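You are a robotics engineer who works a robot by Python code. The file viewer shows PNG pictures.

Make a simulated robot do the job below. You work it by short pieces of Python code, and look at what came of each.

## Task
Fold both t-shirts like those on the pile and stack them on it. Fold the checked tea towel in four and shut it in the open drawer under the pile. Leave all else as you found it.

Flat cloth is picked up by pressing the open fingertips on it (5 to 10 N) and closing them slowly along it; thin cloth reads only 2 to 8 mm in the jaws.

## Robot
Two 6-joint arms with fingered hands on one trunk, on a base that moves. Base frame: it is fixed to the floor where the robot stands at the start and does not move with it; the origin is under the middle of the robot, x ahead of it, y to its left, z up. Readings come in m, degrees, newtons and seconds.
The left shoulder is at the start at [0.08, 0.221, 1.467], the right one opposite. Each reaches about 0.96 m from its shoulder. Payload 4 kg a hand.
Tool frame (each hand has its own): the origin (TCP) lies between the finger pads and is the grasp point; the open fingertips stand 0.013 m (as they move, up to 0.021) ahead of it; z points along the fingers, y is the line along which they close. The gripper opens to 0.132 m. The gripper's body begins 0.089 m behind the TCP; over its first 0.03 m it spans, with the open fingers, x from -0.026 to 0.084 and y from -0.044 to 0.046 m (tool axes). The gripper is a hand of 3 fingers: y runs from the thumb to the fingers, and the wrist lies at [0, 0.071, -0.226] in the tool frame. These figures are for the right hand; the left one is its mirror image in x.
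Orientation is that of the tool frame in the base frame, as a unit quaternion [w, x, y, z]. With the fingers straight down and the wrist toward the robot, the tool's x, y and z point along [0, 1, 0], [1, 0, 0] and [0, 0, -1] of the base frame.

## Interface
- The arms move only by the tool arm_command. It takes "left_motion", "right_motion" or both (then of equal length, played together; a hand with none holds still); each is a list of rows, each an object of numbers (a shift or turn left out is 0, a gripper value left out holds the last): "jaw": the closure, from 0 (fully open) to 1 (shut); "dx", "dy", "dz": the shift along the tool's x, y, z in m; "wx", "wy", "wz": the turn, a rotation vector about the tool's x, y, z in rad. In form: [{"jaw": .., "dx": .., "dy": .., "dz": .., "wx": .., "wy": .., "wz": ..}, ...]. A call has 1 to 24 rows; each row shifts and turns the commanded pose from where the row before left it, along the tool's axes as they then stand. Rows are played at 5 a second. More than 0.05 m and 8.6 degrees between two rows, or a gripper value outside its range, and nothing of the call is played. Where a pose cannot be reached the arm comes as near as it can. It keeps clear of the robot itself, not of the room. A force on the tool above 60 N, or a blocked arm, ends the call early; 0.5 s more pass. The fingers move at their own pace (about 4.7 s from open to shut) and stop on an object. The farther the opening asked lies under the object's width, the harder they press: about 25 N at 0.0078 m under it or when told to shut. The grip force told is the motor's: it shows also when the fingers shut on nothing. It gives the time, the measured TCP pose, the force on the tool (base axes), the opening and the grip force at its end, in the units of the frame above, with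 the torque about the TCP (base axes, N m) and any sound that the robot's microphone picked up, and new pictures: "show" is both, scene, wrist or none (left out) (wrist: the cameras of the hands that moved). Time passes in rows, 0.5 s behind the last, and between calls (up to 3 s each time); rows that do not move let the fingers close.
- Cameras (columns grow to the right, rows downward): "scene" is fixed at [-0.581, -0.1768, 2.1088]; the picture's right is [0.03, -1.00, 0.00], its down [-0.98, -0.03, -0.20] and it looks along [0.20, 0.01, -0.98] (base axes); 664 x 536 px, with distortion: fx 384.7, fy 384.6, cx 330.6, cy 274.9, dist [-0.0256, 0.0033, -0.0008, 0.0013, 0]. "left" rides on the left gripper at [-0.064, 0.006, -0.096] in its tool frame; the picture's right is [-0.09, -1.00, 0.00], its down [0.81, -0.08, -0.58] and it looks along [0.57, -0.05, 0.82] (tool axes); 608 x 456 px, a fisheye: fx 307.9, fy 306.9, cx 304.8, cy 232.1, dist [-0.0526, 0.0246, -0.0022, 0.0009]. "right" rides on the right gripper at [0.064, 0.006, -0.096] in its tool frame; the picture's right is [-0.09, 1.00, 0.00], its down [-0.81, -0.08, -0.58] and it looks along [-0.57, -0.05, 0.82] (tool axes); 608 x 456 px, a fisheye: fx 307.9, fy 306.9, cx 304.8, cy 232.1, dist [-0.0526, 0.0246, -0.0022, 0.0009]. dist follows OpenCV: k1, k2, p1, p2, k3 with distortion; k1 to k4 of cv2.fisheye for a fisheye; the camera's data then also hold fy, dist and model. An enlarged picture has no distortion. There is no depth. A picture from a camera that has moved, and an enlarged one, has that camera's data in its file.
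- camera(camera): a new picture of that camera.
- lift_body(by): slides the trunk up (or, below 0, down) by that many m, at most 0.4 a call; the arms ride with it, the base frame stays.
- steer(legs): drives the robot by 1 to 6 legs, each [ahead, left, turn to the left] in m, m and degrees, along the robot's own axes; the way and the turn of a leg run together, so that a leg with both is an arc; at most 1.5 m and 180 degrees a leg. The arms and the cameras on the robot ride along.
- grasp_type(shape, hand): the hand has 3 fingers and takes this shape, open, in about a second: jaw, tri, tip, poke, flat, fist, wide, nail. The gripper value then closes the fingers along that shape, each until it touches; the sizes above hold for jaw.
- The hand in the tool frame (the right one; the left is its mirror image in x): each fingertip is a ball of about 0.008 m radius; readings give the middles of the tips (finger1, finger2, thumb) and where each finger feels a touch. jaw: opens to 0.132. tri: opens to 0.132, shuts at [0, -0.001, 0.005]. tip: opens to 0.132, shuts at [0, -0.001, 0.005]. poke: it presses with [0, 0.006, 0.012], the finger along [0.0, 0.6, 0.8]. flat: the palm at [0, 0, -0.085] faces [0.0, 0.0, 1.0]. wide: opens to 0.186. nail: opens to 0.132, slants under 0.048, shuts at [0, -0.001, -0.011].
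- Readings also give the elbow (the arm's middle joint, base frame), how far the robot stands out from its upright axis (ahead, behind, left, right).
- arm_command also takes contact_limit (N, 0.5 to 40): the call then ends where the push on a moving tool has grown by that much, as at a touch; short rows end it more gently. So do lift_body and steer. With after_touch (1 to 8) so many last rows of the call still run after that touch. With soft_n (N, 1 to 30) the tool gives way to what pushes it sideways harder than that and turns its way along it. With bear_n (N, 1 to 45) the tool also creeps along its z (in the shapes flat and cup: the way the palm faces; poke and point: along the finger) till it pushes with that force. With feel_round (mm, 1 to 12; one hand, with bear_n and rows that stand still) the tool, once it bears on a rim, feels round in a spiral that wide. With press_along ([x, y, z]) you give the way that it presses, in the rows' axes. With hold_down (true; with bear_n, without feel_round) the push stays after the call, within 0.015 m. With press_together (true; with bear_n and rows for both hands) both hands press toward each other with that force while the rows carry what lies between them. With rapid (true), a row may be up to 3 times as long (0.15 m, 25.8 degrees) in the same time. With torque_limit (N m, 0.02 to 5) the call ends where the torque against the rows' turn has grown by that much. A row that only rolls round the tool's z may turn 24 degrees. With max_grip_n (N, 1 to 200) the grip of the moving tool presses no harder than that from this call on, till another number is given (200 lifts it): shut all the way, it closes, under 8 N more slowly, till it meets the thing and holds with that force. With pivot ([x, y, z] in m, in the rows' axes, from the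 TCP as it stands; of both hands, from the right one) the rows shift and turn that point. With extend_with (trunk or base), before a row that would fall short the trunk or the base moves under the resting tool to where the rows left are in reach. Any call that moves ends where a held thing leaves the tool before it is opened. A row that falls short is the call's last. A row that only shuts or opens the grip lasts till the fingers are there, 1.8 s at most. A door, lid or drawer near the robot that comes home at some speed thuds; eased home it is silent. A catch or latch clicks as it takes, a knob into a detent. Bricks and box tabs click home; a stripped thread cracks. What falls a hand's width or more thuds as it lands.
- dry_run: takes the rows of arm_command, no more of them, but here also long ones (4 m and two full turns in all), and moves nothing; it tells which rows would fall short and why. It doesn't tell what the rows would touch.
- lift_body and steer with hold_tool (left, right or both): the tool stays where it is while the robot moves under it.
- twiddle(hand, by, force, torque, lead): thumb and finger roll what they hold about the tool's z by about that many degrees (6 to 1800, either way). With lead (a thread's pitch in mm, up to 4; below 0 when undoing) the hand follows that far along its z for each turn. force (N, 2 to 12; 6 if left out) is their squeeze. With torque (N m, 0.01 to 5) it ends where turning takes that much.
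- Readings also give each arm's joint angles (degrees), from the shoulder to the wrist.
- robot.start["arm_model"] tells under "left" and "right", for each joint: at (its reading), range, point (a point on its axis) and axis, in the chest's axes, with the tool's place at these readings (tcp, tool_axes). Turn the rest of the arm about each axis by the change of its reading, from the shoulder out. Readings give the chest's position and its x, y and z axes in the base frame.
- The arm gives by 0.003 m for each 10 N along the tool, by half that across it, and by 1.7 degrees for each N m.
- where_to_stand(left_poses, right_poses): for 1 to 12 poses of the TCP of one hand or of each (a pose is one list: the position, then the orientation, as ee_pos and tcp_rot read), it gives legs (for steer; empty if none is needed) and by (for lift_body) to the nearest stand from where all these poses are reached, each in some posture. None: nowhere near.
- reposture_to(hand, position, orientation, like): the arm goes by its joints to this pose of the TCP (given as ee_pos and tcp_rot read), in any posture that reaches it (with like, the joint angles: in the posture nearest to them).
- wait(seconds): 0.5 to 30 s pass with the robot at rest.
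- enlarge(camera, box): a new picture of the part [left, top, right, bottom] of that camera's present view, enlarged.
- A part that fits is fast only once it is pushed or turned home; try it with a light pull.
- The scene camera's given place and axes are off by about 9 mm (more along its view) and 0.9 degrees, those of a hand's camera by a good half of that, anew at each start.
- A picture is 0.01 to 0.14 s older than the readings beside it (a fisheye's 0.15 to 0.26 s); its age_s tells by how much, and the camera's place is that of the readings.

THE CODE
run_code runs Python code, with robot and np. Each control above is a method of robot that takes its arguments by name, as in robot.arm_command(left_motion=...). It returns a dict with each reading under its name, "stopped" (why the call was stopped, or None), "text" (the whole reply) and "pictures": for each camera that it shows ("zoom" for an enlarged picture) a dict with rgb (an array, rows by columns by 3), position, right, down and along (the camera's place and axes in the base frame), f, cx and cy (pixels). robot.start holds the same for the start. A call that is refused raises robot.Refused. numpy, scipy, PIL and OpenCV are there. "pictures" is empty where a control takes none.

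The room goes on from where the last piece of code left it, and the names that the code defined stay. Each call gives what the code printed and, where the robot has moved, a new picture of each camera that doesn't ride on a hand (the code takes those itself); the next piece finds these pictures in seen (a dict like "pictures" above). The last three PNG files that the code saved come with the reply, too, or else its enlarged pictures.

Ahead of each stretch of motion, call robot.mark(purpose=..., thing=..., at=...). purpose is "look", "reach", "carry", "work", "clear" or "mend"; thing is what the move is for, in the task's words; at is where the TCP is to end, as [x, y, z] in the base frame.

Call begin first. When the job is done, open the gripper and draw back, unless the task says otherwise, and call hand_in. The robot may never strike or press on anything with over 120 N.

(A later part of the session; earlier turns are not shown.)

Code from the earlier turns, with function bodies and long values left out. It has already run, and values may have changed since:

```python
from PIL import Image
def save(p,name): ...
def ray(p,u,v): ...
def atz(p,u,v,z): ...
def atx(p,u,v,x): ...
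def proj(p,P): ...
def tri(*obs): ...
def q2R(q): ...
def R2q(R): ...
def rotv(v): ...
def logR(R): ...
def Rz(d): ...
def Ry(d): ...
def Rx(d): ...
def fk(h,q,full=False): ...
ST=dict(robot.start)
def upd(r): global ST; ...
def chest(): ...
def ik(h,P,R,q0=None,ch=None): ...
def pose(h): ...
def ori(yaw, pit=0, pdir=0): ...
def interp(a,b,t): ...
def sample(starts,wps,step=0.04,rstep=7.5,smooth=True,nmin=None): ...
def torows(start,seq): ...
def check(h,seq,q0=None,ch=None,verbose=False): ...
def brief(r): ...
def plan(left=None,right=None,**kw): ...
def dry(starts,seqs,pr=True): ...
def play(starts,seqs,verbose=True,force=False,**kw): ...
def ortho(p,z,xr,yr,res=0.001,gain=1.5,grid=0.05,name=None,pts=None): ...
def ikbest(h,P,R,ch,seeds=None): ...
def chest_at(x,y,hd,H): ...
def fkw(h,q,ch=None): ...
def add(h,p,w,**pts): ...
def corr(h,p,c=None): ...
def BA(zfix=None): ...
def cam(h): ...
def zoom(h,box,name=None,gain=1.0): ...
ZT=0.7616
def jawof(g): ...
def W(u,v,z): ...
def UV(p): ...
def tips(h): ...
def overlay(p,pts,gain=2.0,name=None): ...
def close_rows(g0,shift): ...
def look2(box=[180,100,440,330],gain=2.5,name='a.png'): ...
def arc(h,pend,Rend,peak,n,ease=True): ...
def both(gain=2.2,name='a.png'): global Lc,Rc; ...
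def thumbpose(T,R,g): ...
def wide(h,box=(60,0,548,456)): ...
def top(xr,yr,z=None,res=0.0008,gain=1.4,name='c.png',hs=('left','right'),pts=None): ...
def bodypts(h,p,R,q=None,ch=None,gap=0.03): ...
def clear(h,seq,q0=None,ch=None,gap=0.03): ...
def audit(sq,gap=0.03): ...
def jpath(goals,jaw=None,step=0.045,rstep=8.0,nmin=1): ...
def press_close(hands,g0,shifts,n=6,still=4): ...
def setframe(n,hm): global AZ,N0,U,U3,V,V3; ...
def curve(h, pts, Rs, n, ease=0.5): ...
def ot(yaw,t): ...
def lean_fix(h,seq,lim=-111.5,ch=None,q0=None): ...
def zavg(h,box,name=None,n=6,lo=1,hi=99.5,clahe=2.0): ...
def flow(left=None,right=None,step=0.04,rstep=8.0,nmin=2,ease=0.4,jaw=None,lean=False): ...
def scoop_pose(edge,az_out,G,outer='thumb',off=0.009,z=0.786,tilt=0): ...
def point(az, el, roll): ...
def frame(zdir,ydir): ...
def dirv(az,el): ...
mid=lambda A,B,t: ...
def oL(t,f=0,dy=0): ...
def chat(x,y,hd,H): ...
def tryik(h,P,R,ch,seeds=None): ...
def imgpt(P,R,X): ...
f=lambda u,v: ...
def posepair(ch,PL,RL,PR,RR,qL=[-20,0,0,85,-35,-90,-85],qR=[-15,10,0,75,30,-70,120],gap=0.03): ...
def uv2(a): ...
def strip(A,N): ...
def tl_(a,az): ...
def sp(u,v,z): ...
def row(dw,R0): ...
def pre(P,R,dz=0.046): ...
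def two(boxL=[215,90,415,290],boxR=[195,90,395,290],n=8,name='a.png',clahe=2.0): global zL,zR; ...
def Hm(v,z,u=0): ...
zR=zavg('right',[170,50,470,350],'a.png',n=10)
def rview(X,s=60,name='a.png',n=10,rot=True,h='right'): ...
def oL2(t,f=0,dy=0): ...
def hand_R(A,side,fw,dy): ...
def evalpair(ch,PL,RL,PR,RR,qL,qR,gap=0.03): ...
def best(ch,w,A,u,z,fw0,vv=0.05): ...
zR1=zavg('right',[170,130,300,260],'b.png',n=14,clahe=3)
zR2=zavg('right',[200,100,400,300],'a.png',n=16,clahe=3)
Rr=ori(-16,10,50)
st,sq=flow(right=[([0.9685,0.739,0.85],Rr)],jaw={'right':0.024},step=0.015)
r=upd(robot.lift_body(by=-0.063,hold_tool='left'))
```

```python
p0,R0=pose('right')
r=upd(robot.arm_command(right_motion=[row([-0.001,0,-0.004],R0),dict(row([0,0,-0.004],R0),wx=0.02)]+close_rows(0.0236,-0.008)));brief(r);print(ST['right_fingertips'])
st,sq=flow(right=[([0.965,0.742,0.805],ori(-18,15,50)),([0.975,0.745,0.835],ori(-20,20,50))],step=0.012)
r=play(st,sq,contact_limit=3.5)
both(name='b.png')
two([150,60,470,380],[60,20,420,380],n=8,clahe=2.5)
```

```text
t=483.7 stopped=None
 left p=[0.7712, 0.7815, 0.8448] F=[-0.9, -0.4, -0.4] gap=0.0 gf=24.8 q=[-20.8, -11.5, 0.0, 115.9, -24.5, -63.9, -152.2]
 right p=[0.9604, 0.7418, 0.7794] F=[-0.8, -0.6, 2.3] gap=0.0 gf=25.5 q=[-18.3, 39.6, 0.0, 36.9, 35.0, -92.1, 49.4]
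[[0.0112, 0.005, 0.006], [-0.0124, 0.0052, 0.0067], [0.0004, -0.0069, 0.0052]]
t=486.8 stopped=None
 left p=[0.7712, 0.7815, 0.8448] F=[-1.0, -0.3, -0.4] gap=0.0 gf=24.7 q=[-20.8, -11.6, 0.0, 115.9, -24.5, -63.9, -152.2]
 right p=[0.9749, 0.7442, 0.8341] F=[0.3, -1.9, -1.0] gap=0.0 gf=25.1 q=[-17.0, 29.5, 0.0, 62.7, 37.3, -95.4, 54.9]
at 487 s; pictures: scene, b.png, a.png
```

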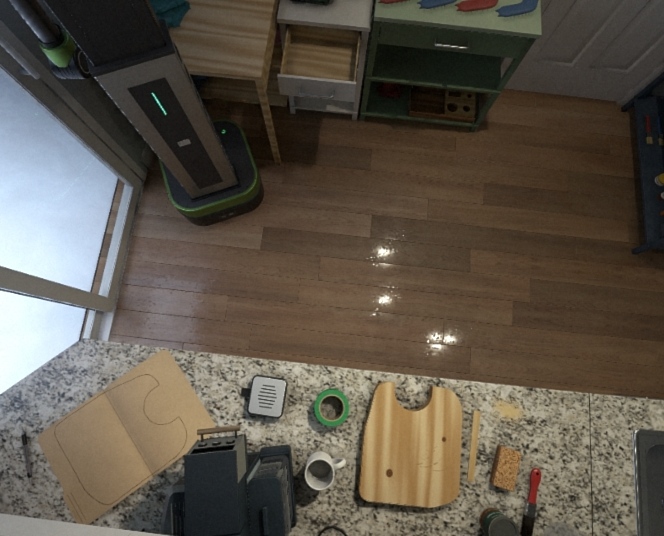

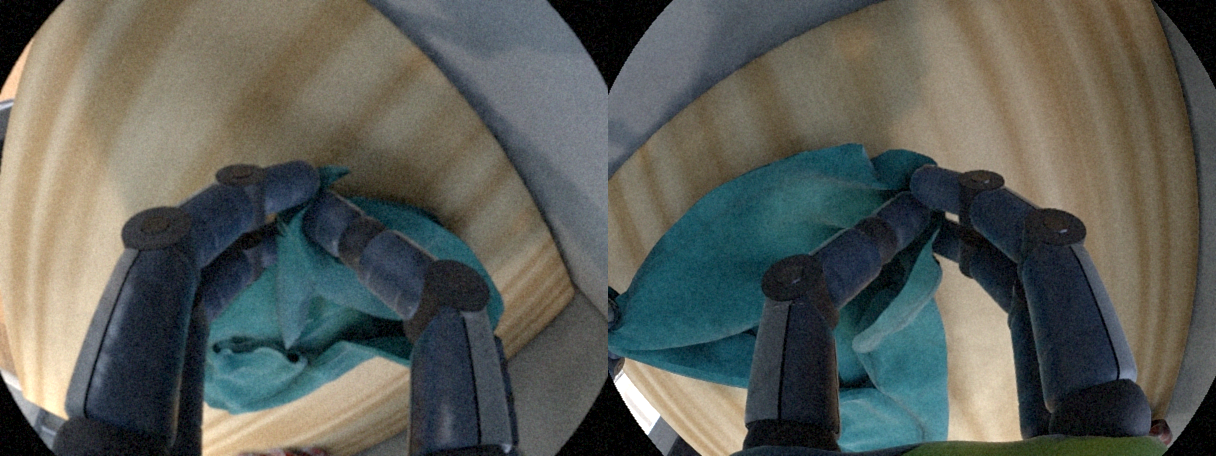

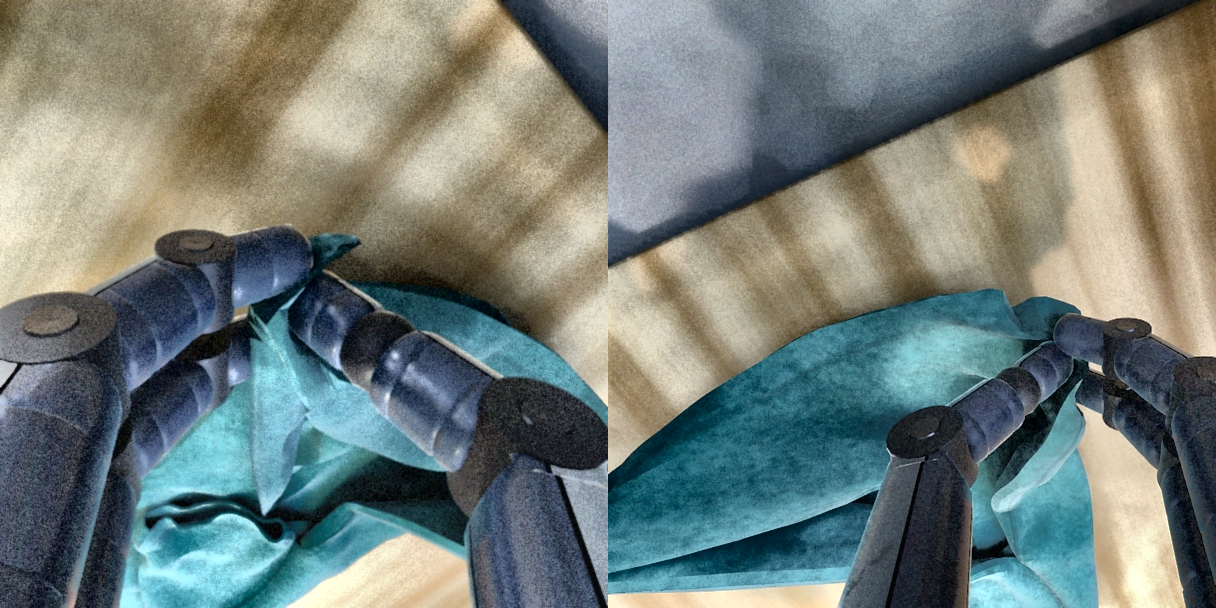

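```python
top((0.70,1.04),(0.42,0.86),z=ZT+0.004,res=0.0006,gain=3,name='c.png')
def wallm(h,P,R,q,ch): 
    m,_,_=clear(h,[[P,R,None]],q,ch);return m['wall'],m['far'],m['sill']
for b in[(0.40,0.48,22,1.387),(0.45,0.49,28,1.387),(0.46,0.52,22,1.387)]:
  ch=chat(*b)
  for A in(45,50):
    w=strip(A,(0.81,0.49));print(b,A)
    tests=[('lay',w(0.35,-0.108,0.787),ori(-155,22,70),w(0.35,0.108,0.787),ori(-50,28,40)),
           ('farfold',w(0.35,-0.108,0.787),ori(-145,28,40),w(0.355,0.015,0.787),ori(-75,12,40)),
           ('nearfold',w(0.355,-0.015,0.787),ori(-160,15,40),w(0.3,0.16,0.86),ori(-110,15,80)),
           ('grip',w(0.36,-0.048,0.777),hand_R(A,8,0,0),w(0.36,0.048,0.777),hand_R(A,-5,0,5)),
           ('top',w(0.21,-0.048,0.885),hand_R(A,15,0,0),w(0.21,0.048,0.885),hand_R(A,-8,0,10)),
           ('end',w(0.04,-0.048,0.80),hand_R(A,22,0,0),w(0.04,0.048,0.80),hand_R(A,-10,0,10))]
    for nm,PL,RL,PR,RR in tests:
        ql,el,qr,er,d=evalpair(ch,PL,RL,PR,RR,[-20,10,0,75,-30,-60,-130],[-5,20,0,60,30,-70,110])
        print('  ',nm,ql.round().astype(int).tolist(),round(el,3),qr.round().astype(int).tolist(),round(er,3),round(d,3),wallm('left',PL,RL,ql,ch)[0],wallm('right',PR,RR,qr,ch)[1:])
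```

```text
(0.4, 0.48, 22, 1.387) 45
   lay [-23, 20, 0, 65, -47, -45, -138] 0.0 [-1, 43, 0, 27, 51, -68, 43] 0.0 0.104 0.019 (0.074, 0.045)
   farfold [-22, 13, 0, 70, -63, -39, -110] 0.0 [-11, 42, 0, 31, 48, -57, 83] 0.0 0.043 0.018 (0.11, 0.095)
   nearfold [-24, 30, 0, 50, -39, -36, -137] 0.0 [5, 31, 0, 61, 49, -64, 116] 0.0 0.108 0.054 (0.028, 0.023)
   grip [-18, 34, 0, 46, -28, -48, -123] 0.0 [-11, 52, 0, 12, 31, -29, 143] 0.003 0.037 0.015 (0.069, 0.084)
   top [-28, 11, 0, 98, -23, -74, -124] 0.0 [-6, 15, 0, 93, 24, -74, 156] 0.0 0.069 0.12 (0.16, 0.151)
   end [-49, -6, 0, 102, -34, -67, -95] 0.0 [5, -10, 0, 107, 33, -70, 142] 0.0 0.08 0.13 (0.269, 0.257)
(0.4, 0.48, 22, 1.387) 50
   lay [-21, 15, 0, 72, -45, -45, -142] 0.0 [-4, 41, 0, 30, 51, -66, 46] 0.0 0.102 0.007 (0.092, 0.063)
   farfold [-21, 8, 0, 76, -60, -38, -114] 0.0 [-14, 40, 0, 35, 47, -57, 87] 0.0 0.042 0.006 (0.134, 0.119)
   nearfold [-22, 25, 0, 59, -34, -37, -143] 0.0 [2, 31, 0, 61, 48, -62, 119] 0.0 0.112 0.036 (0.04, 0.035)
   grip [-17, 28, 0, 55, -29, -52, -121] 0.0 [-14, 52, 0, 12, 33, -30, 139] 0.004 0.037 0.005 (0.088, 0.1)
   top [-29, 9, 0, 101, -26, -76, -119] 0.0 [-7, 16, 0, 92, 26, -75, 153] 0.0 0.069 0.119 (0.169, 0.159)
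   end [-51, -6, 0, 102, -37, -71, -89] 0.0 [4, -8, 0, 106, 35, -73, 138] 0.0 0.08 0.129 (0.266, 0.254)
(0.45, 0.49, 28, 1.387) 45
   lay [-30, 15, 0, 71, -47, -47, -139] 0.0 [4, 23, 0, 61, 48, -77, 55] 0.0 0.104 0.019 (0.074, 0.045)
   farfold [-30, 9, 0, 76, -62, -40, -111] 0.0 [-7, 24, 0, 62, 43, -66, 95] 0.0 0.043 0.018 (0.11, 0.095)
   nearfold [-31, 25, 0, 59, -37, -39, -139] 0.0 [12, 18, 0, 81, 47, -69, 122] 0.0 0.108 0.054 (0.028, 0.023)
   grip [-25, 28, 0, 56, -27, -51, -124] 0.0 [-7, 27, 0, 57, 18, -47, 159] 0.0 0.037 0.015 (0.069, 0.084)
   top [-36, 8, 0, 102, -24, -75, -123] 0.0 [-1, 5, 0, 107, 23, -76, 158] 0.0 0.069 0.12 (0.16, 0.151)
   end [-58, -9, 0, 105, -36, -68, -92] 0.0 [12, -21, 0, 117, 34, -69, 140] 0.0 0.08 0.112 (0.269, 0.257)
(0.45, 0.49, 28, 1.387) 50
   lay [-28, 10, 0, 78, -44, -47, -142] 0.0 [1, 23, 0, 62, 47, -74, 58] 0.0 0.102 0.007 (0.092, 0.063)
   farfold [-28, 4, 0, 81, -60, -39, -114] 0.0 [-10, 23, 0, 64, 42, -64, 98] 0.0 0.042 0.006 (0.134, 0.119)
   nearfold [-29, 20, 0, 66, -33, -40, -144] 0.0 [9, 18, 0, 81, 45, -67, 124] 0.0 0.112 0.036 (0.04, 0.035)
   grip [-24, 23, 0, 64, -28, -55, -122] 0.0 [-10, 28, 0, 57, 20, -48, 156] 0.0 0.037 0.005 (0.088, 0.1)
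   top [-36, 5, 0, 105, -27, -78, -119] 0.0 [-3, 5, 0, 106, 25, -77, 156] 0.0 0.069 0.119 (0.169, 0.159)
   end [-60, -9, 0, 105, -39, -73, -86] 0.0 [12, -20, 0, 116, 36, -72, 136] 0.0 0.08 0.111 (0.266, 0.254)
(0.46, 0.52, 22, 1.387) 45
   lay [-28, 10, 0, 79, -48, -51, -137] 0.0 [0, 23, 0, 61, 48, -78, 54] 0.0 0.104 0.019 (0.074, 0.045)
   farfold [-28, 4, 0, 82, -63, -45, -110] 0.0 [-11, 24, 0, 63, 43, -67, 94] 0.0 0.043 0.018 (0.11, 0.095)
   nearfold [-29, 19, 0, 68, -38, -44, -137] 0.0 [8, 19, 0, 80, 47, -70, 120] 0.0 0.108 0.054 (0.028, 0.023)
   grip [-22, 21, 0, 67, -27, -56, -123] 0.0 [-11, 27, 0, 58, 20, -48, 157] 0.0 0.037 0.015 (0.069, 0.084)
   top [-35, 4, 0, 107, -27, -78, -119] 0.0 [-5, 5, 0, 107, 25, -77, 156] 0.0 0.069 0.097 (0.16, 0.151)
   end [-60, -11, 0, 107, -39, -73, -85] 0.0 [9, -20, 0, 116, 35, -71, 137] 0.0 0.08 0.068 (0.269, 0.257)
(0.46, 0.52, 22, 1.387) 50
   lay [-27, 5, 0, 85, -46, -51, -139] 0.0 [-3, 23, 0, 62, 47, -76, 56] 0.0 0.102 0.007 (0.092, 0.063)
   farfold [-27, -1, 0, 87, -61, -44, -112] 0.0 [-15, 23, 0, 64, 42, -65, 97] 0.0 0.042 0.006 (0.134, 0.119)
   nearfold [-27, 14, 0, 75, -35, -44, -141] 0.0 [4, 19, 0, 80, 46, -68, 123] 0.0 0.112 0.036 (0.04, 0.035)
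   grip [-21, 17, 0, 73, -29, -60, -120] 0.0 [-14, 27, 0, 57, 21, -49, 154] 0.0 0.037 0.005 (0.088, 0.1)
   top [-36, 1, 0, 110, -30, -81, -114] 0.0 [-7, 5, 0, 106, 26, -78, 154] 0.0 0.069 0.094 (0.169, 0.159)
   end [-62, -10, 0, 106, -41, -78, -79] 0.0 [9, -19, 0, 115, 37, -74, 133] 0.0 0.08 0.069 (0.266, 0.254)
at 487 s; pictures: c.png
```

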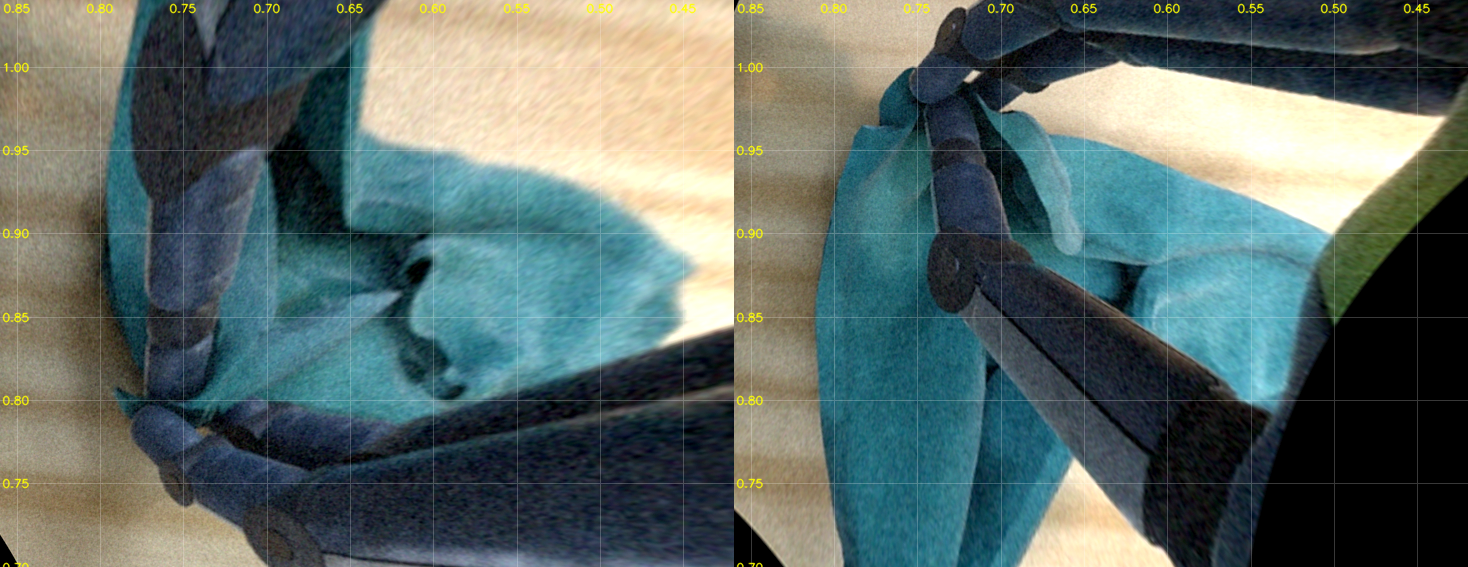

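```python
robot.mark(purpose='mend',thing='teal t-shirt: lay the hem out flat on the diagonal',at=[1.0,0.80,0.787])
st,sq=flow(left=[([0.80,0.78,0.875],ori(-154,10,60)),([0.848,0.772,0.892],ori(-158,14,60))],right=[([0.995,0.71,0.872],ori(-30,22,48)),([1.022,0.655,0.892],ori(-45,22,42))],step=0.015)
audit(sq,0.02);print(check('left',sq['left']),check('right',sq['right']))
r=play(st,sq,contact_limit=4)
if not r['stopped']:
    r=upd(robot.steer(legs=[[0.055,0,0]]));brief(r);print(ST['robot x, y, heading'])
both(name='b.png')
top((0.70,1.15),(0.42,0.86),z=ZT+0.004,res=0.0007,gain=3,name='c.png')
zs=zavg('scene',[120,0,220,45],'a.png',n=4,clahe=2)
```

```text
left 10 {'wall': 0.041, 'far': 0.356, 'sill': 0.324, 'top': 0.114, 'ik': 0.0} [ -25.   -1.    0.  111.  -27.  -66. -158.]
right 10 {'wall': 0.081, 'far': 0.179, 'sill': 0.129, 'top': 0.104, 'ik': 0.0} [ -6.  22.   0.  83.  43. -95.  73.]
between 0.09
(0.0, np.float64(1.3), array([ -25.,   -1.,    0.,  111.,  -27.,  -66., -158.]), array([ -25.,  -11.,    0.,  111.,  -27.,  -67., -158.]), array([ -21.,   -1.,    0.,  116.,  -24.,  -65., -153.])) (0.0, np.float64(3.0), array([ -6.,  22.,   0.,  83.,  43., -95.,  73.]), array([-16.,  22.,   0.,  64.,  38., -97.,  56.]), array([ -6.,  29.,   0.,  83.,  43., -95.,  73.]))
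t=492.5 stopped=None
 left p=[0.8484, 0.7716, 0.8921] F=[-1.2, -0.2, -0.2] gap=0.0 gf=25.5 q=[-24.5, -0.7, 0.0, 111.5, -27.1, -66.6, -157.9]
 right p=[1.0223, 0.6549, 0.8917] F=[-0.2, -1.9, -0.7] gap=0.0 gf=24.9 q=[-6.0, 21.6, 0.0, 83.1, 43.5, -95.5, 72.7]
t=494.3 stopped=None
 left p=[0.8981, 0.7919, 0.8928] F=[-0.9, -0.3, -0.4] gap=0.0 gf=25.3 q=[-24.6, -0.7, 0.0, 111.6, -27.1, -66.6, -157.9]
 right p=[1.0721, 0.6752, 0.8924] F=[-0.3, -2.5, -0.8] gap=0.0 gf=25.6 q=[-6.0, 21.6, 0.0, 83.2, 43.5, -95.5, 72.7]
[0.4437, 0.501, 22.0]
at 495 s; pictures: scene, b.png, c.png, a.png
```

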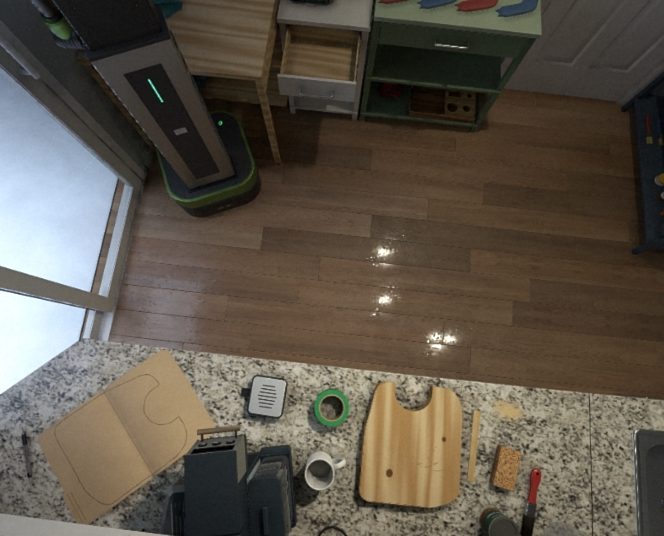

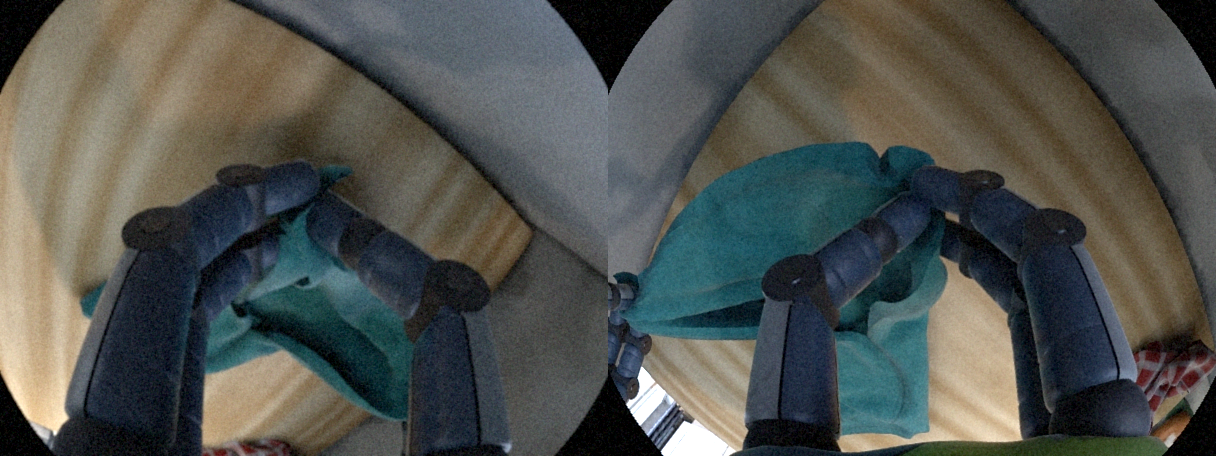

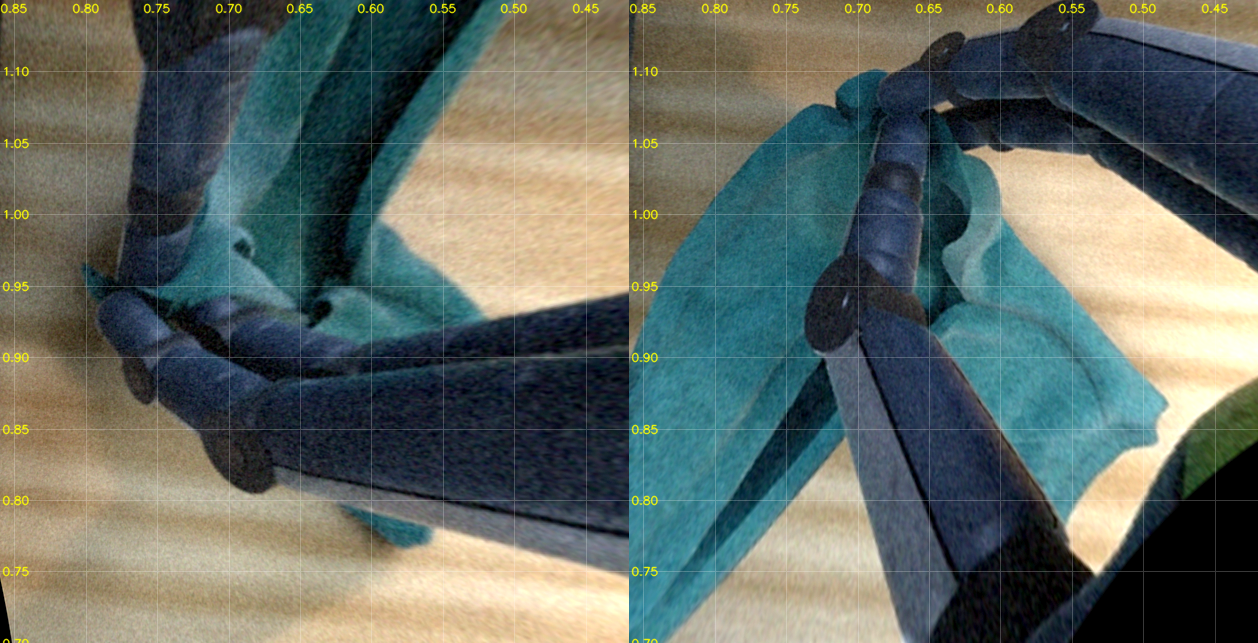

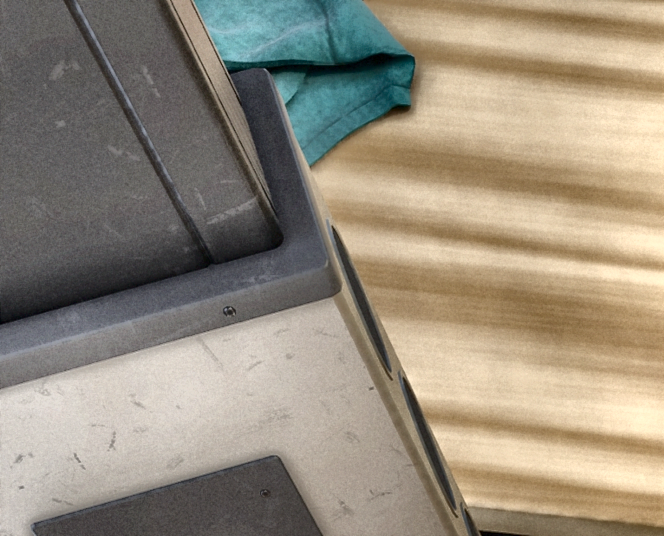

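```python
w=strip(34,(0.808,0.525))
RLl=tl_(14,90)@tl_(14,20)@ori(-165);RRl=ori(-58,28,32)
st,sq=flow(left=[(w(0.30,-0.112,0.865),tl_(8,90)@tl_(12,20)@ori(-162)),(w(0.335,-0.108,0.82),RLl),(w(0.348,-0.107,0.788),RLl)],right=[(w(0.305,0.098,0.865),ori(-52,25,36)),(w(0.342,0.106,0.82),RRl),(w(0.355,0.108,0.788),RRl)],step=0.012)
audit(sq,0.01);print(check('left',sq['left']),check('right',sq['right']),dry(st,sq))
print(sq['left'][-1][0],sq['right'][-1][0])
```

```text
left 19 {'wall': 0.014, 'far': 0.175, 'sill': 0.19, 'top': 0.037, 'ik': 0.0} [ -23.   16.    0.   69.  -40.  -36. -149.]
right 19 {'wall': 0.156, 'far': 0.044, 'sill': 0.031, 'top': 0.048, 'ik': 0.0} [  1.  28.   0.  54.  48. -71.  57.]
between 0.107
(0.0, np.float64(2.6), array([ -23.,   16.,    0.,   69.,  -40.,  -36., -149.]), array([ -25.,    0.,    0.,   69.,  -40.,  -66., -158.]), array([ -23.,   16.,    0.,  110.,  -26.,  -36., -149.])) (0.0, np.float64(3.1), array([  1.,  28.,   0.,  54.,  48., -71.,  57.]), array([ -5.,  20.,   0.,  54.,  44., -95.,  57.]), array([  2.,  28.,   0.,  84.,  48., -71.,  72.])) True
[1.0367 0.8083 0.788 ] [1.1627 0.634  0.788 ]
at 495 s; pictures: scene
```

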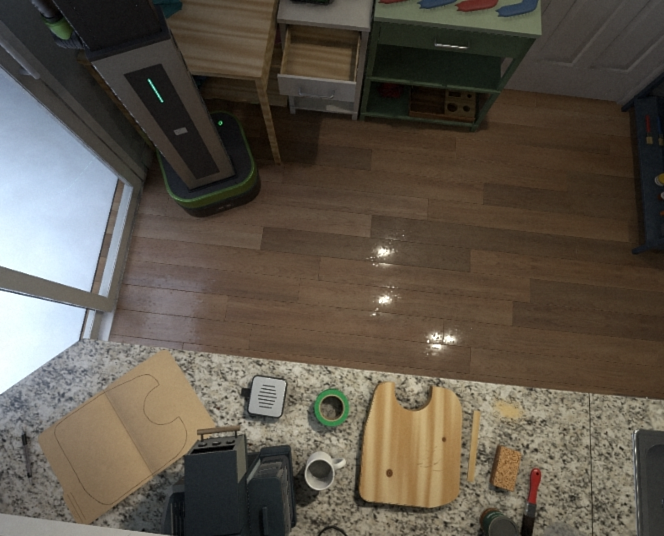

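```python
w=strip(33,(0.808,0.525))
RLl=tl_(22,90)@tl_(12,20)@ori(-162);RRl=ori(-58,30,32)
st,sq=flow(left=[(w(0.30,-0.112,0.865),tl_(16,90)@tl_(12,20)@ori(-160)),(w(0.335,-0.108,0.82),RLl),(w(0.348,-0.107,0.789),RLl)],right=[(w(0.305,0.098,0.865),ori(-52,27,36)),(w(0.342,0.106,0.82),RRl),(w(0.355,0.108,0.788),RRl)],step=0.012)
audit(sq,0.01)
r=play(st,sq,contact_limit=4)
both(name='b.png')
two([130,40,490,400],[60,40,420,400],n=8,clahe=2.5)
top((0.74,1.22),(0.42,0.88),z=ZT+0.006,res=0.0008,gain=3,name='c.png')
```

```text
left 19 {'wall': 0.031, 'far': 0.168, 'sill': 0.178, 'top': 0.034, 'ik': 0.0} [ -27.   19.    0.   63.  -54.  -41. -139.]
right 19 {'wall': 0.157, 'far': 0.045, 'sill': 0.035, 'top': 0.046, 'ik': 0.0} [  2.  26.   0.  56.  49. -71.  54.]
between 0.094
t=503.8 stopped=None
 left p=[1.0421, 0.805, 0.7877] F=[-1.4, -0.2, -0.2] gap=0.0 gf=25.1 q=[-27.0, 18.9, 0.0, 64.2, -53.0, -40.7, -139.9]
 right p=[1.165, 0.6285, 0.7867] F=[0.0, -3.4, -1.0] gap=0.0 gf=24.8 q=[1.9, 25.7, 0.0, 56.8, 48.4, -70.7, 55.1]
at 505 s; pictures: scene, b.png, a.png, c.png
```

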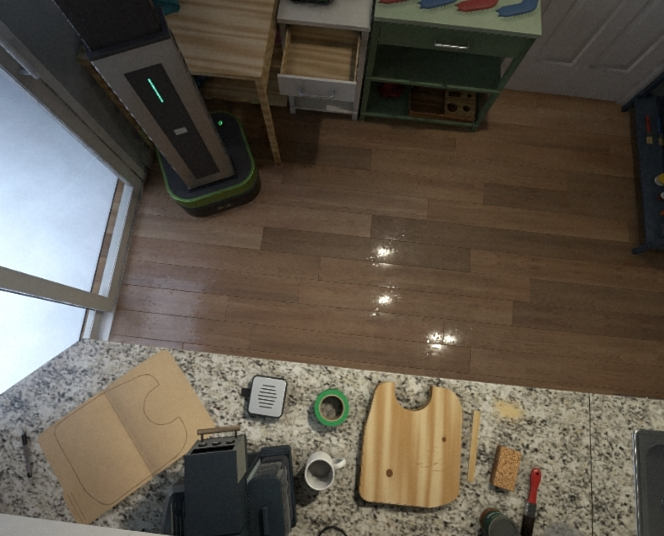

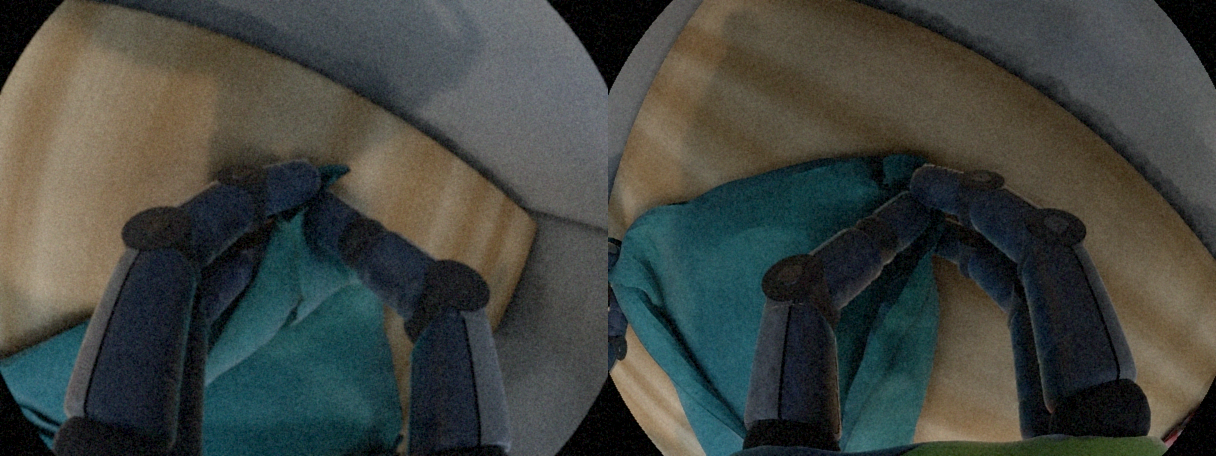

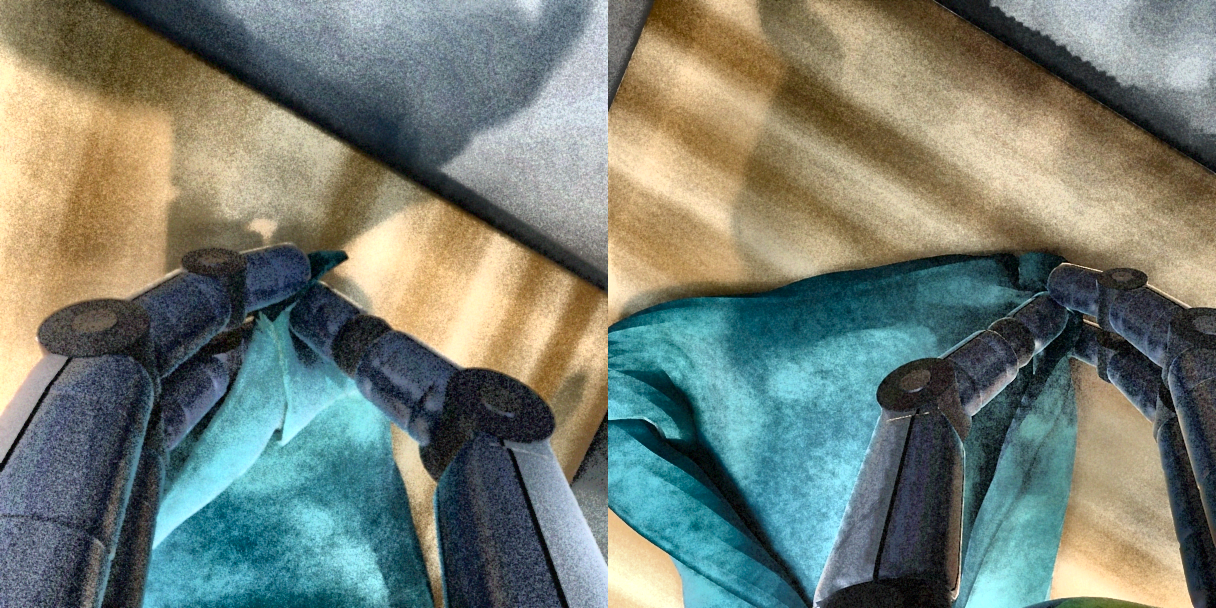

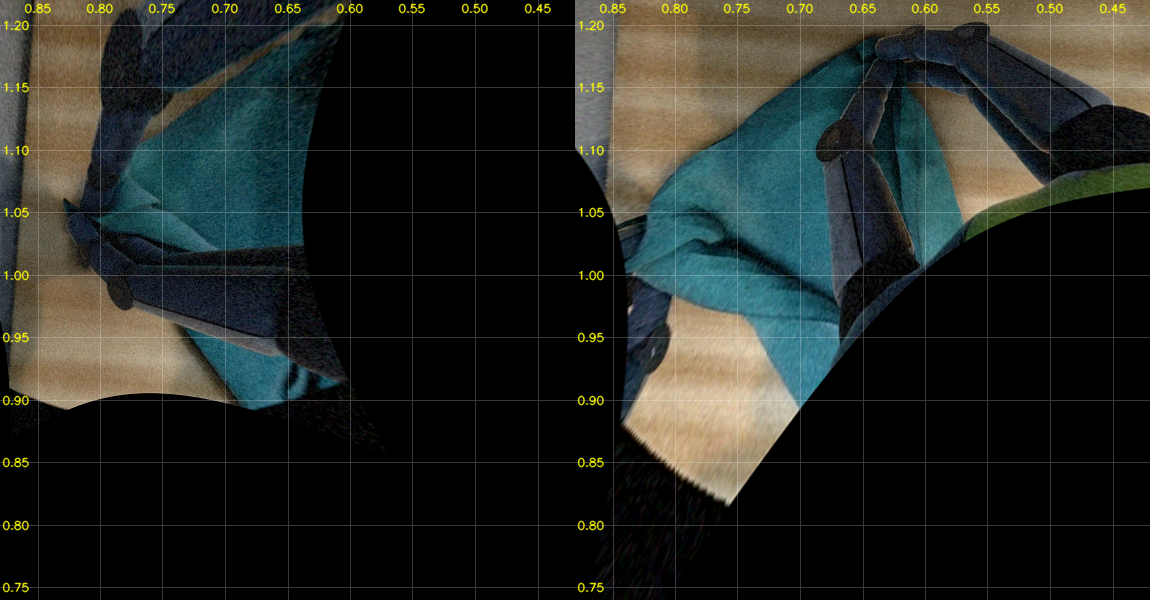

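```python
A=33
def RL_(s): return tl_(22-20*s,90)@tl_(12+6*s,20-70*s)@ori(-162)
def RR_(s): return tl_(12*s,A+90)@ori(-58-48*s,30-14*s,32)
prof=[(0.097,0.804,0.003,0.25),(0.068,0.814,0.008,0.55),(0.045,0.805,0.012,0.85),(0.034,0.790,0.013,1.0)]
st,sq=flow(left=[(w(0.348+du,-v,z),RL_(s)) for v,z,du,s in prof],right=[(w(0.355+du*0.6,v,z),RR_(s)) for v,z,du,s in prof],step=0.012)
audit(sq,0.01);print(check('left',sq['left']),check('right',sq['right']),dry(st,sq))
ql,el,qr,er,d=evalpair(chest(),sq['left'][-1][0],sq['left'][-1][1],sq['right'][-1][0],sq['right'][-1][1],ST['left_joint angles'],ST['right_joint angles']);print(d)
```

```text
left 11 {'wall': 0.013, 'far': 0.116, 'sill': 0.126, 'top': 0.04, 'ik': 0.0} [ -18.   27.    0.   57.    0.  -35. -161.]
right 11 {'wall': 0.128, 'far': 0.037, 'sill': 0.034, 'top': 0.041, 'ik': 0.0} [ -4.  26.   0.  56.  56. -47. 106.]
between 0.027
(0.0, np.float64(5.9), array([ -18.,   27.,    0.,   57.,    0.,  -35., -161.]), array([ -26.,   18.,    0.,   57.,  -49.,  -40., -161.]), array([ -18.,   27.,    0.,   71.,    0.,  -35., -142.])) (0.0, np.float64(6.0), array([ -4.,  26.,   0.,  56.,  56., -47., 106.]), array([ -4.,  25.,   0.,  56.,  50., -70.,  58.]), array([  2.,  26.,   0.,  62.,  56., -47., 106.])) True
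0.02440553918804748
at 505 s; pictures: scene
```

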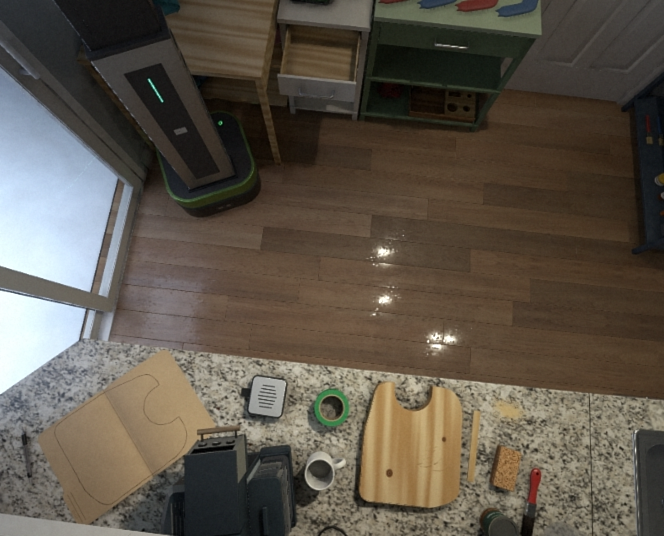

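```python
def RL_(s): return tl_(22-14*s,90)@tl_(12+3*s,20-55*s)@ori(-162)
def RR_(s): return tl_(16*s,A+90)@ori(-58-48*s,30-14*s,32)
st,sq=flow(left=[(w(0.348+du,-v,z),RL_(s)) for v,z,du,s in prof],right=[(w(0.355+du*0.6,v,z),RR_(s)) for v,z,du,s in prof],step=0.012)
audit(sq,0.01)
robot.mark(purpose='work',thing='teal t-shirt: fold both sides in at the hem',at=w(0.36,-0.034,0.79).tolist())
r=play(st,sq)
both(name='b.png',gain=3)
two([130,40,490,400],[100,40,460,400],n=8,clahe=2.5)
```

```text
left 11 {'wall': 0.026, 'far': 0.116, 'sill': 0.126, 'top': 0.04, 'ik': 0.0} [ -22.   27.    0.   58.  -19.  -35. -150.]
right 11 {'wall': 0.132, 'far': 0.035, 'sill': 0.033, 'top': 0.038, 'ik': 0.0} [ -3.  27.   0.  53.  62. -49. 104.]
between 0.021
t=507.8 stopped=None
 left p=[1.0926, 0.7513, 0.7908] F=[-0.9, -0.3, 0.1] gap=0.0 gf=25.1 q=[-22.5, 25.9, 0.0, 58.8, -19.7, -35.0, -149.5]
 right p=[1.1301, 0.6942, 0.7908] F=[0.6, -2.5, 0.4] gap=0.0 gf=24.5 q=[-2.7, 26.0, 0.0, 54.6, 61.4, -49.0, 103.9]
at 508 s; pictures: scene, b.png, a.png
```

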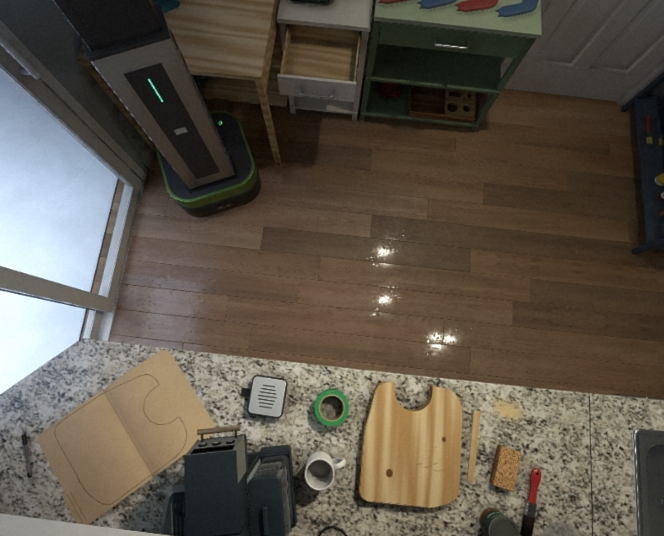

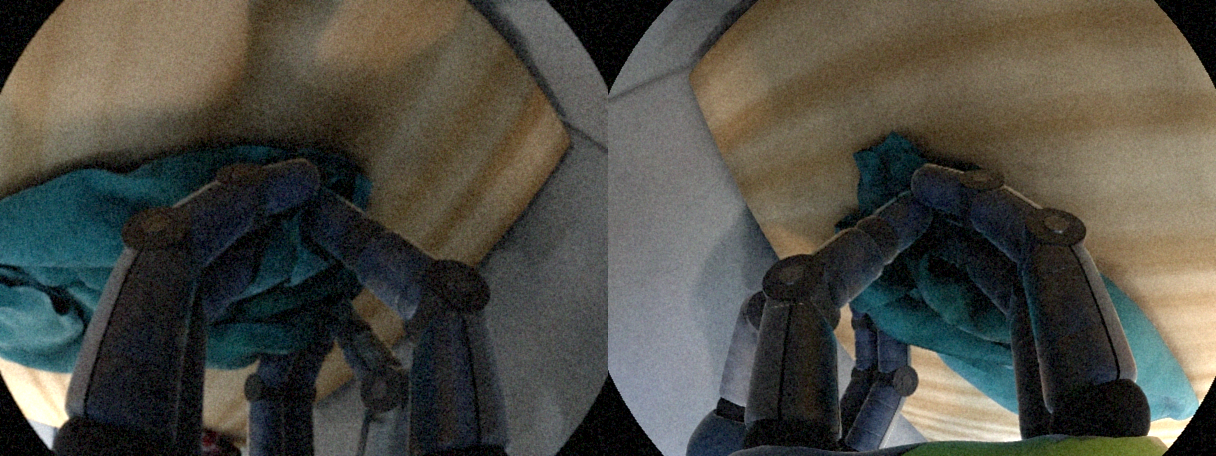

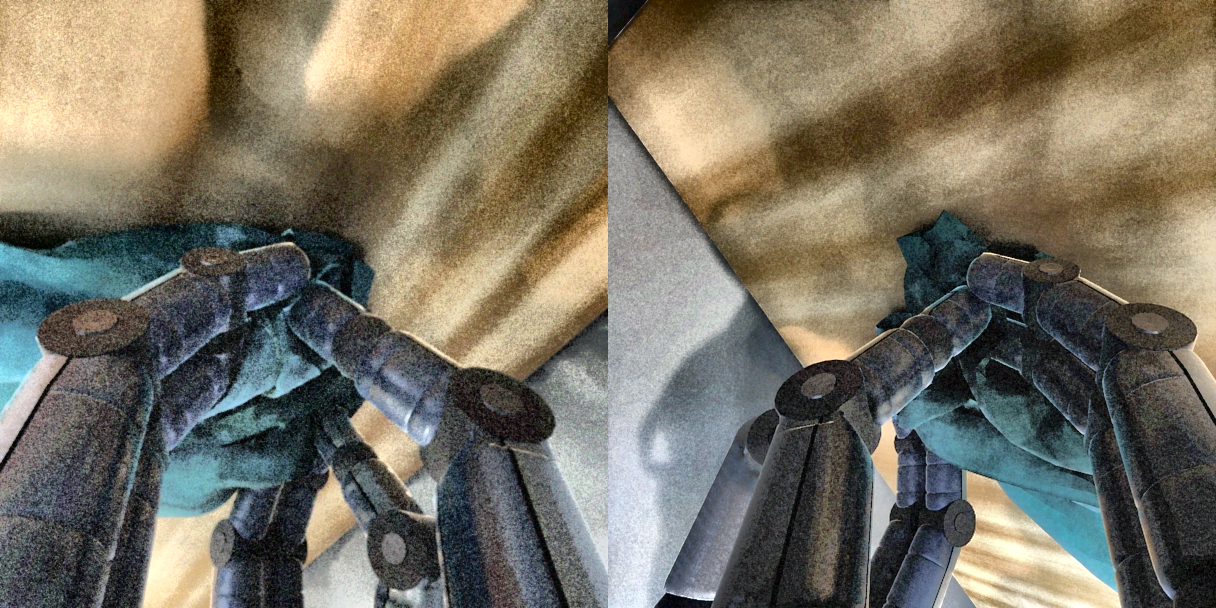

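```python
pl,Rl=pose('left');pr,Rr=pose('right');U3_=np.r_[uv2(33),0];V3_=np.r_[uv2(-57),0]
st,sq=plan(left=[(pl+0.004*U3_+0.002*V3_,Rl,jawof(0.022)),(pl+0.012*U3_+0.004*V3_+[0,0,0.012],Rl,jawof(0.022))],right=[(pr+0.004*U3_-0.002*V3_,Rr,jawof(0.022)),(pr+0.012*U3_-0.004*V3_+[0,0,0.012],Rr,jawof(0.022))],step=0.008)
audit(sq,0.022)
r=play(st,sq)
st,sq=flow(left=[(pl+0.01*U3_+[0,0,0.04],Rl),(w(0.32,-0.055,0.875),hand_R(33,12,8,0))],right=[(pr+0.01*U3_+[0,0,0.04],Rr),(w(0.32,0.055,0.875),hand_R(33,-10,8,17))],jaw={'left':0.045,'right':0.045},step=0.02)
audit(sq,0.045);print(check('left',sq['left']),check('right',sq['right']))
r=play(st,sq)
two([170,60,470,360],[140,60,440,360],n=16,clahe=2.5)
def topavg(xr,yr,z=None,res=0.0007,gain=3,name='c.png',hs=('left','right'),n=8,grid=0.05,pts=None):
    ims=[]
    for h in hs:
        ps=[cam(h) for i in range(n)];p=dict(ps[0]);a=np.mean([np.asarray(q['rgb']).astype(float) for q in ps],0)
        p['rgb']=np.clip(a*gain,0,255);ims.append(ortho(p,ZT+0.006 if z is None else z,xr,yr,res=res,gain=1.01,grid=grid,pts=pts))
    Image.fromarray(np.hstack(ims)).save(name)
topavg((0.76,1.22),(0.44,0.88),gain=4)
```

```text
left 3 {'wall': 0.03, 'far': 0.102, 'sill': 0.115, 'top': 0.05, 'ik': 0.0} [ -22.   28.    0.   57.  -19.  -35. -150.]
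right 3 {'wall': 0.119, 'far': 0.037, 'sill': 0.034, 'top': 0.039, 'ik': 0.0} [ -3.  28.   0.  53.  61. -49. 105.]
between 0.013
t=509.0 stopped=None
 left p=[1.1052, 0.7542, 0.8022] F=[-1.0, -0.7, -0.3] gap=0.022 gf=0.0 q=[-22.2, 28.0, 0.0, 57.5, -19.0, -35.6, -150.4]
 right p=[1.1389, 0.7044, 0.8021] F=[0.6, -2.1, -0.3] gap=0.0229 gf=0.1 q=[-3.3, 28.0, 0.0, 53.5, 60.7, -48.9, 105.2]
left 8 {'wall': 0.028, 'far': 0.099, 'sill': 0.116, 'top': 0.074, 'ik': 0.0} [ -23.   18.    0.   85.  -21.  -58. -137.]
right 8 {'wall': 0.117, 'far': 0.036, 'sill': 0.033, 'top': 0.065, 'ik': 0.0} [ -5.  19.   0.  83.  27. -58. 155.]
between 0.014
(0.0, np.float64(4.0), array([ -23.,   18.,    0.,   85.,  -21.,  -58., -137.]), array([ -23.,   18.,    0.,   61.,  -21.,  -58., -153.]), array([ -22.,   28.,    0.,   85.,  -17.,  -38., -137.])) (0.0, np.float64(8.7), array([ -5.,  19.,   0.,  83.,  27., -58., 155.]), array([ -5.,  19.,   0.,  57.,  27., -58., 109.]), array([ -3.,  27.,   0.,  83.,  58., -51., 155.]))
t=511.1 stopped=None
 left p=[1.0462, 0.7457, 0.8756] F=[-0.5, -0.5, 0.2] gap=0.044 gf=0.0 q=[-23.0, 18.3, 0.0, 85.1, -20.4, -58.2, -137.4]
 right p=[1.1062, 0.6523, 0.8758] F=[0.2, -0.9, -0.1] gap=0.0446 gf=0.1 q=[-4.4, 19.1, 0.0, 83.6, 26.8, -58.6, 155.2]
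at 512 s; pictures: scene, a.png, c.png
```

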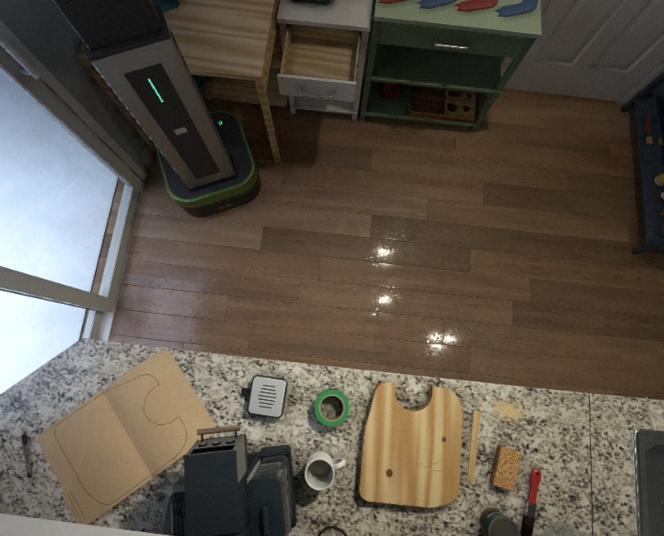

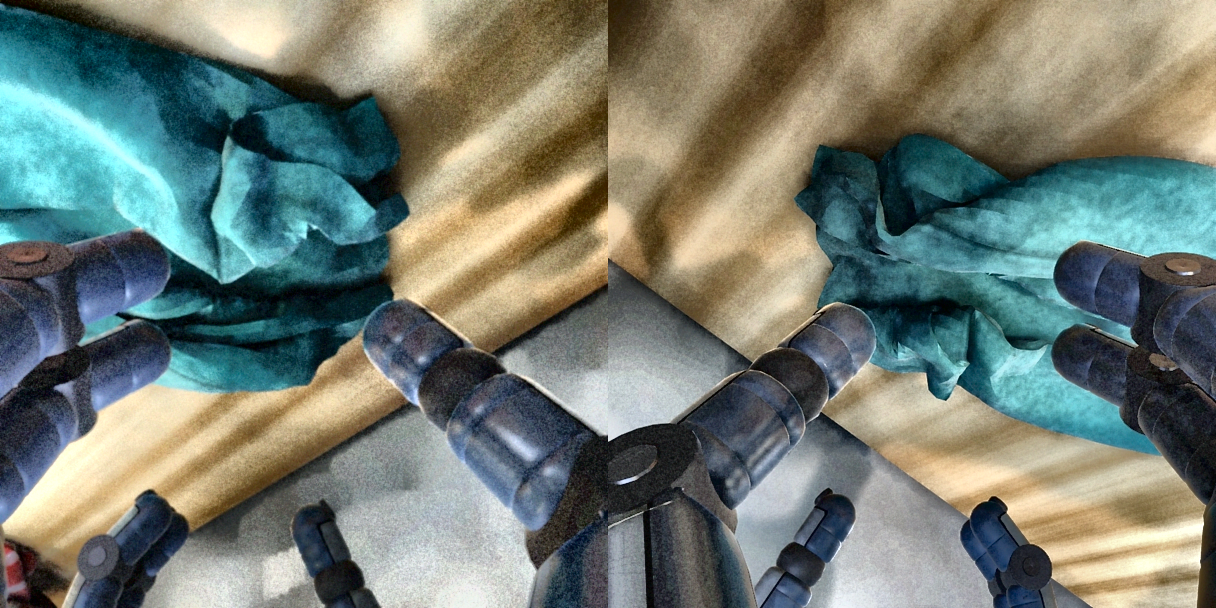

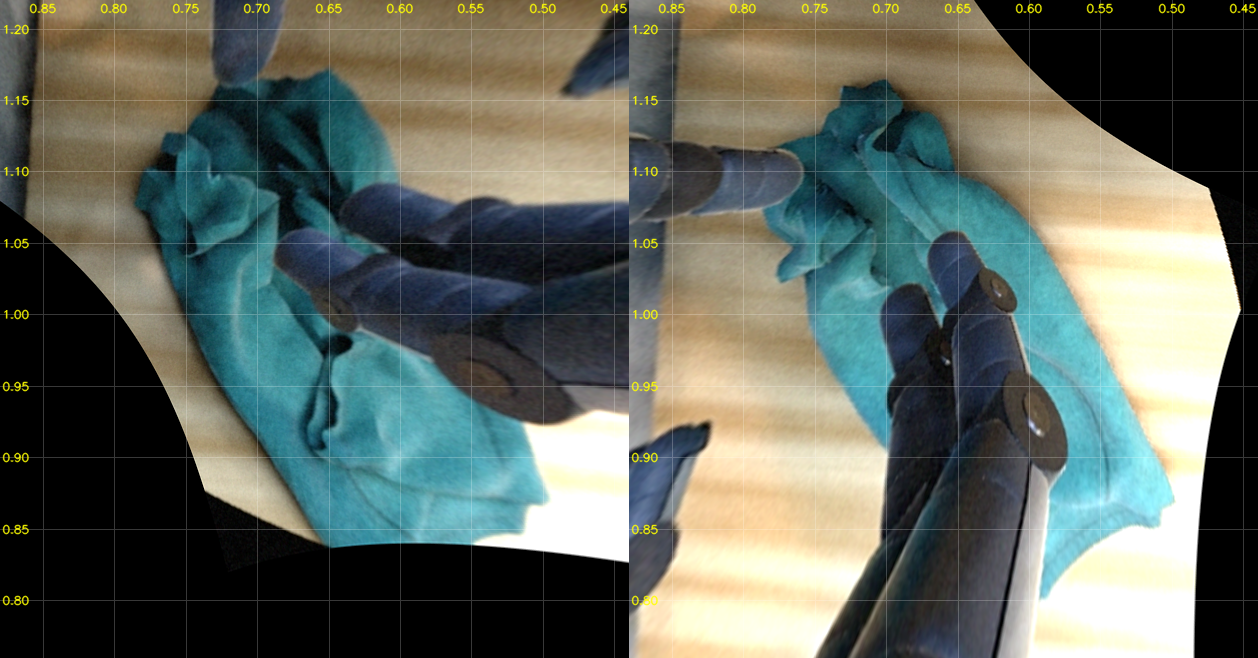

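```python
two([255,85,395,225],[215,105,355,245],n=30,clahe=2.5)
zLa,zRa=zL,zR
two([240,160,380,300],[225,170,365,310],n=30,clahe=2.5,name='b.png')
zLb,zRb=zL,zR
```

```text
at 512 s; pictures: a.png, b.png
```

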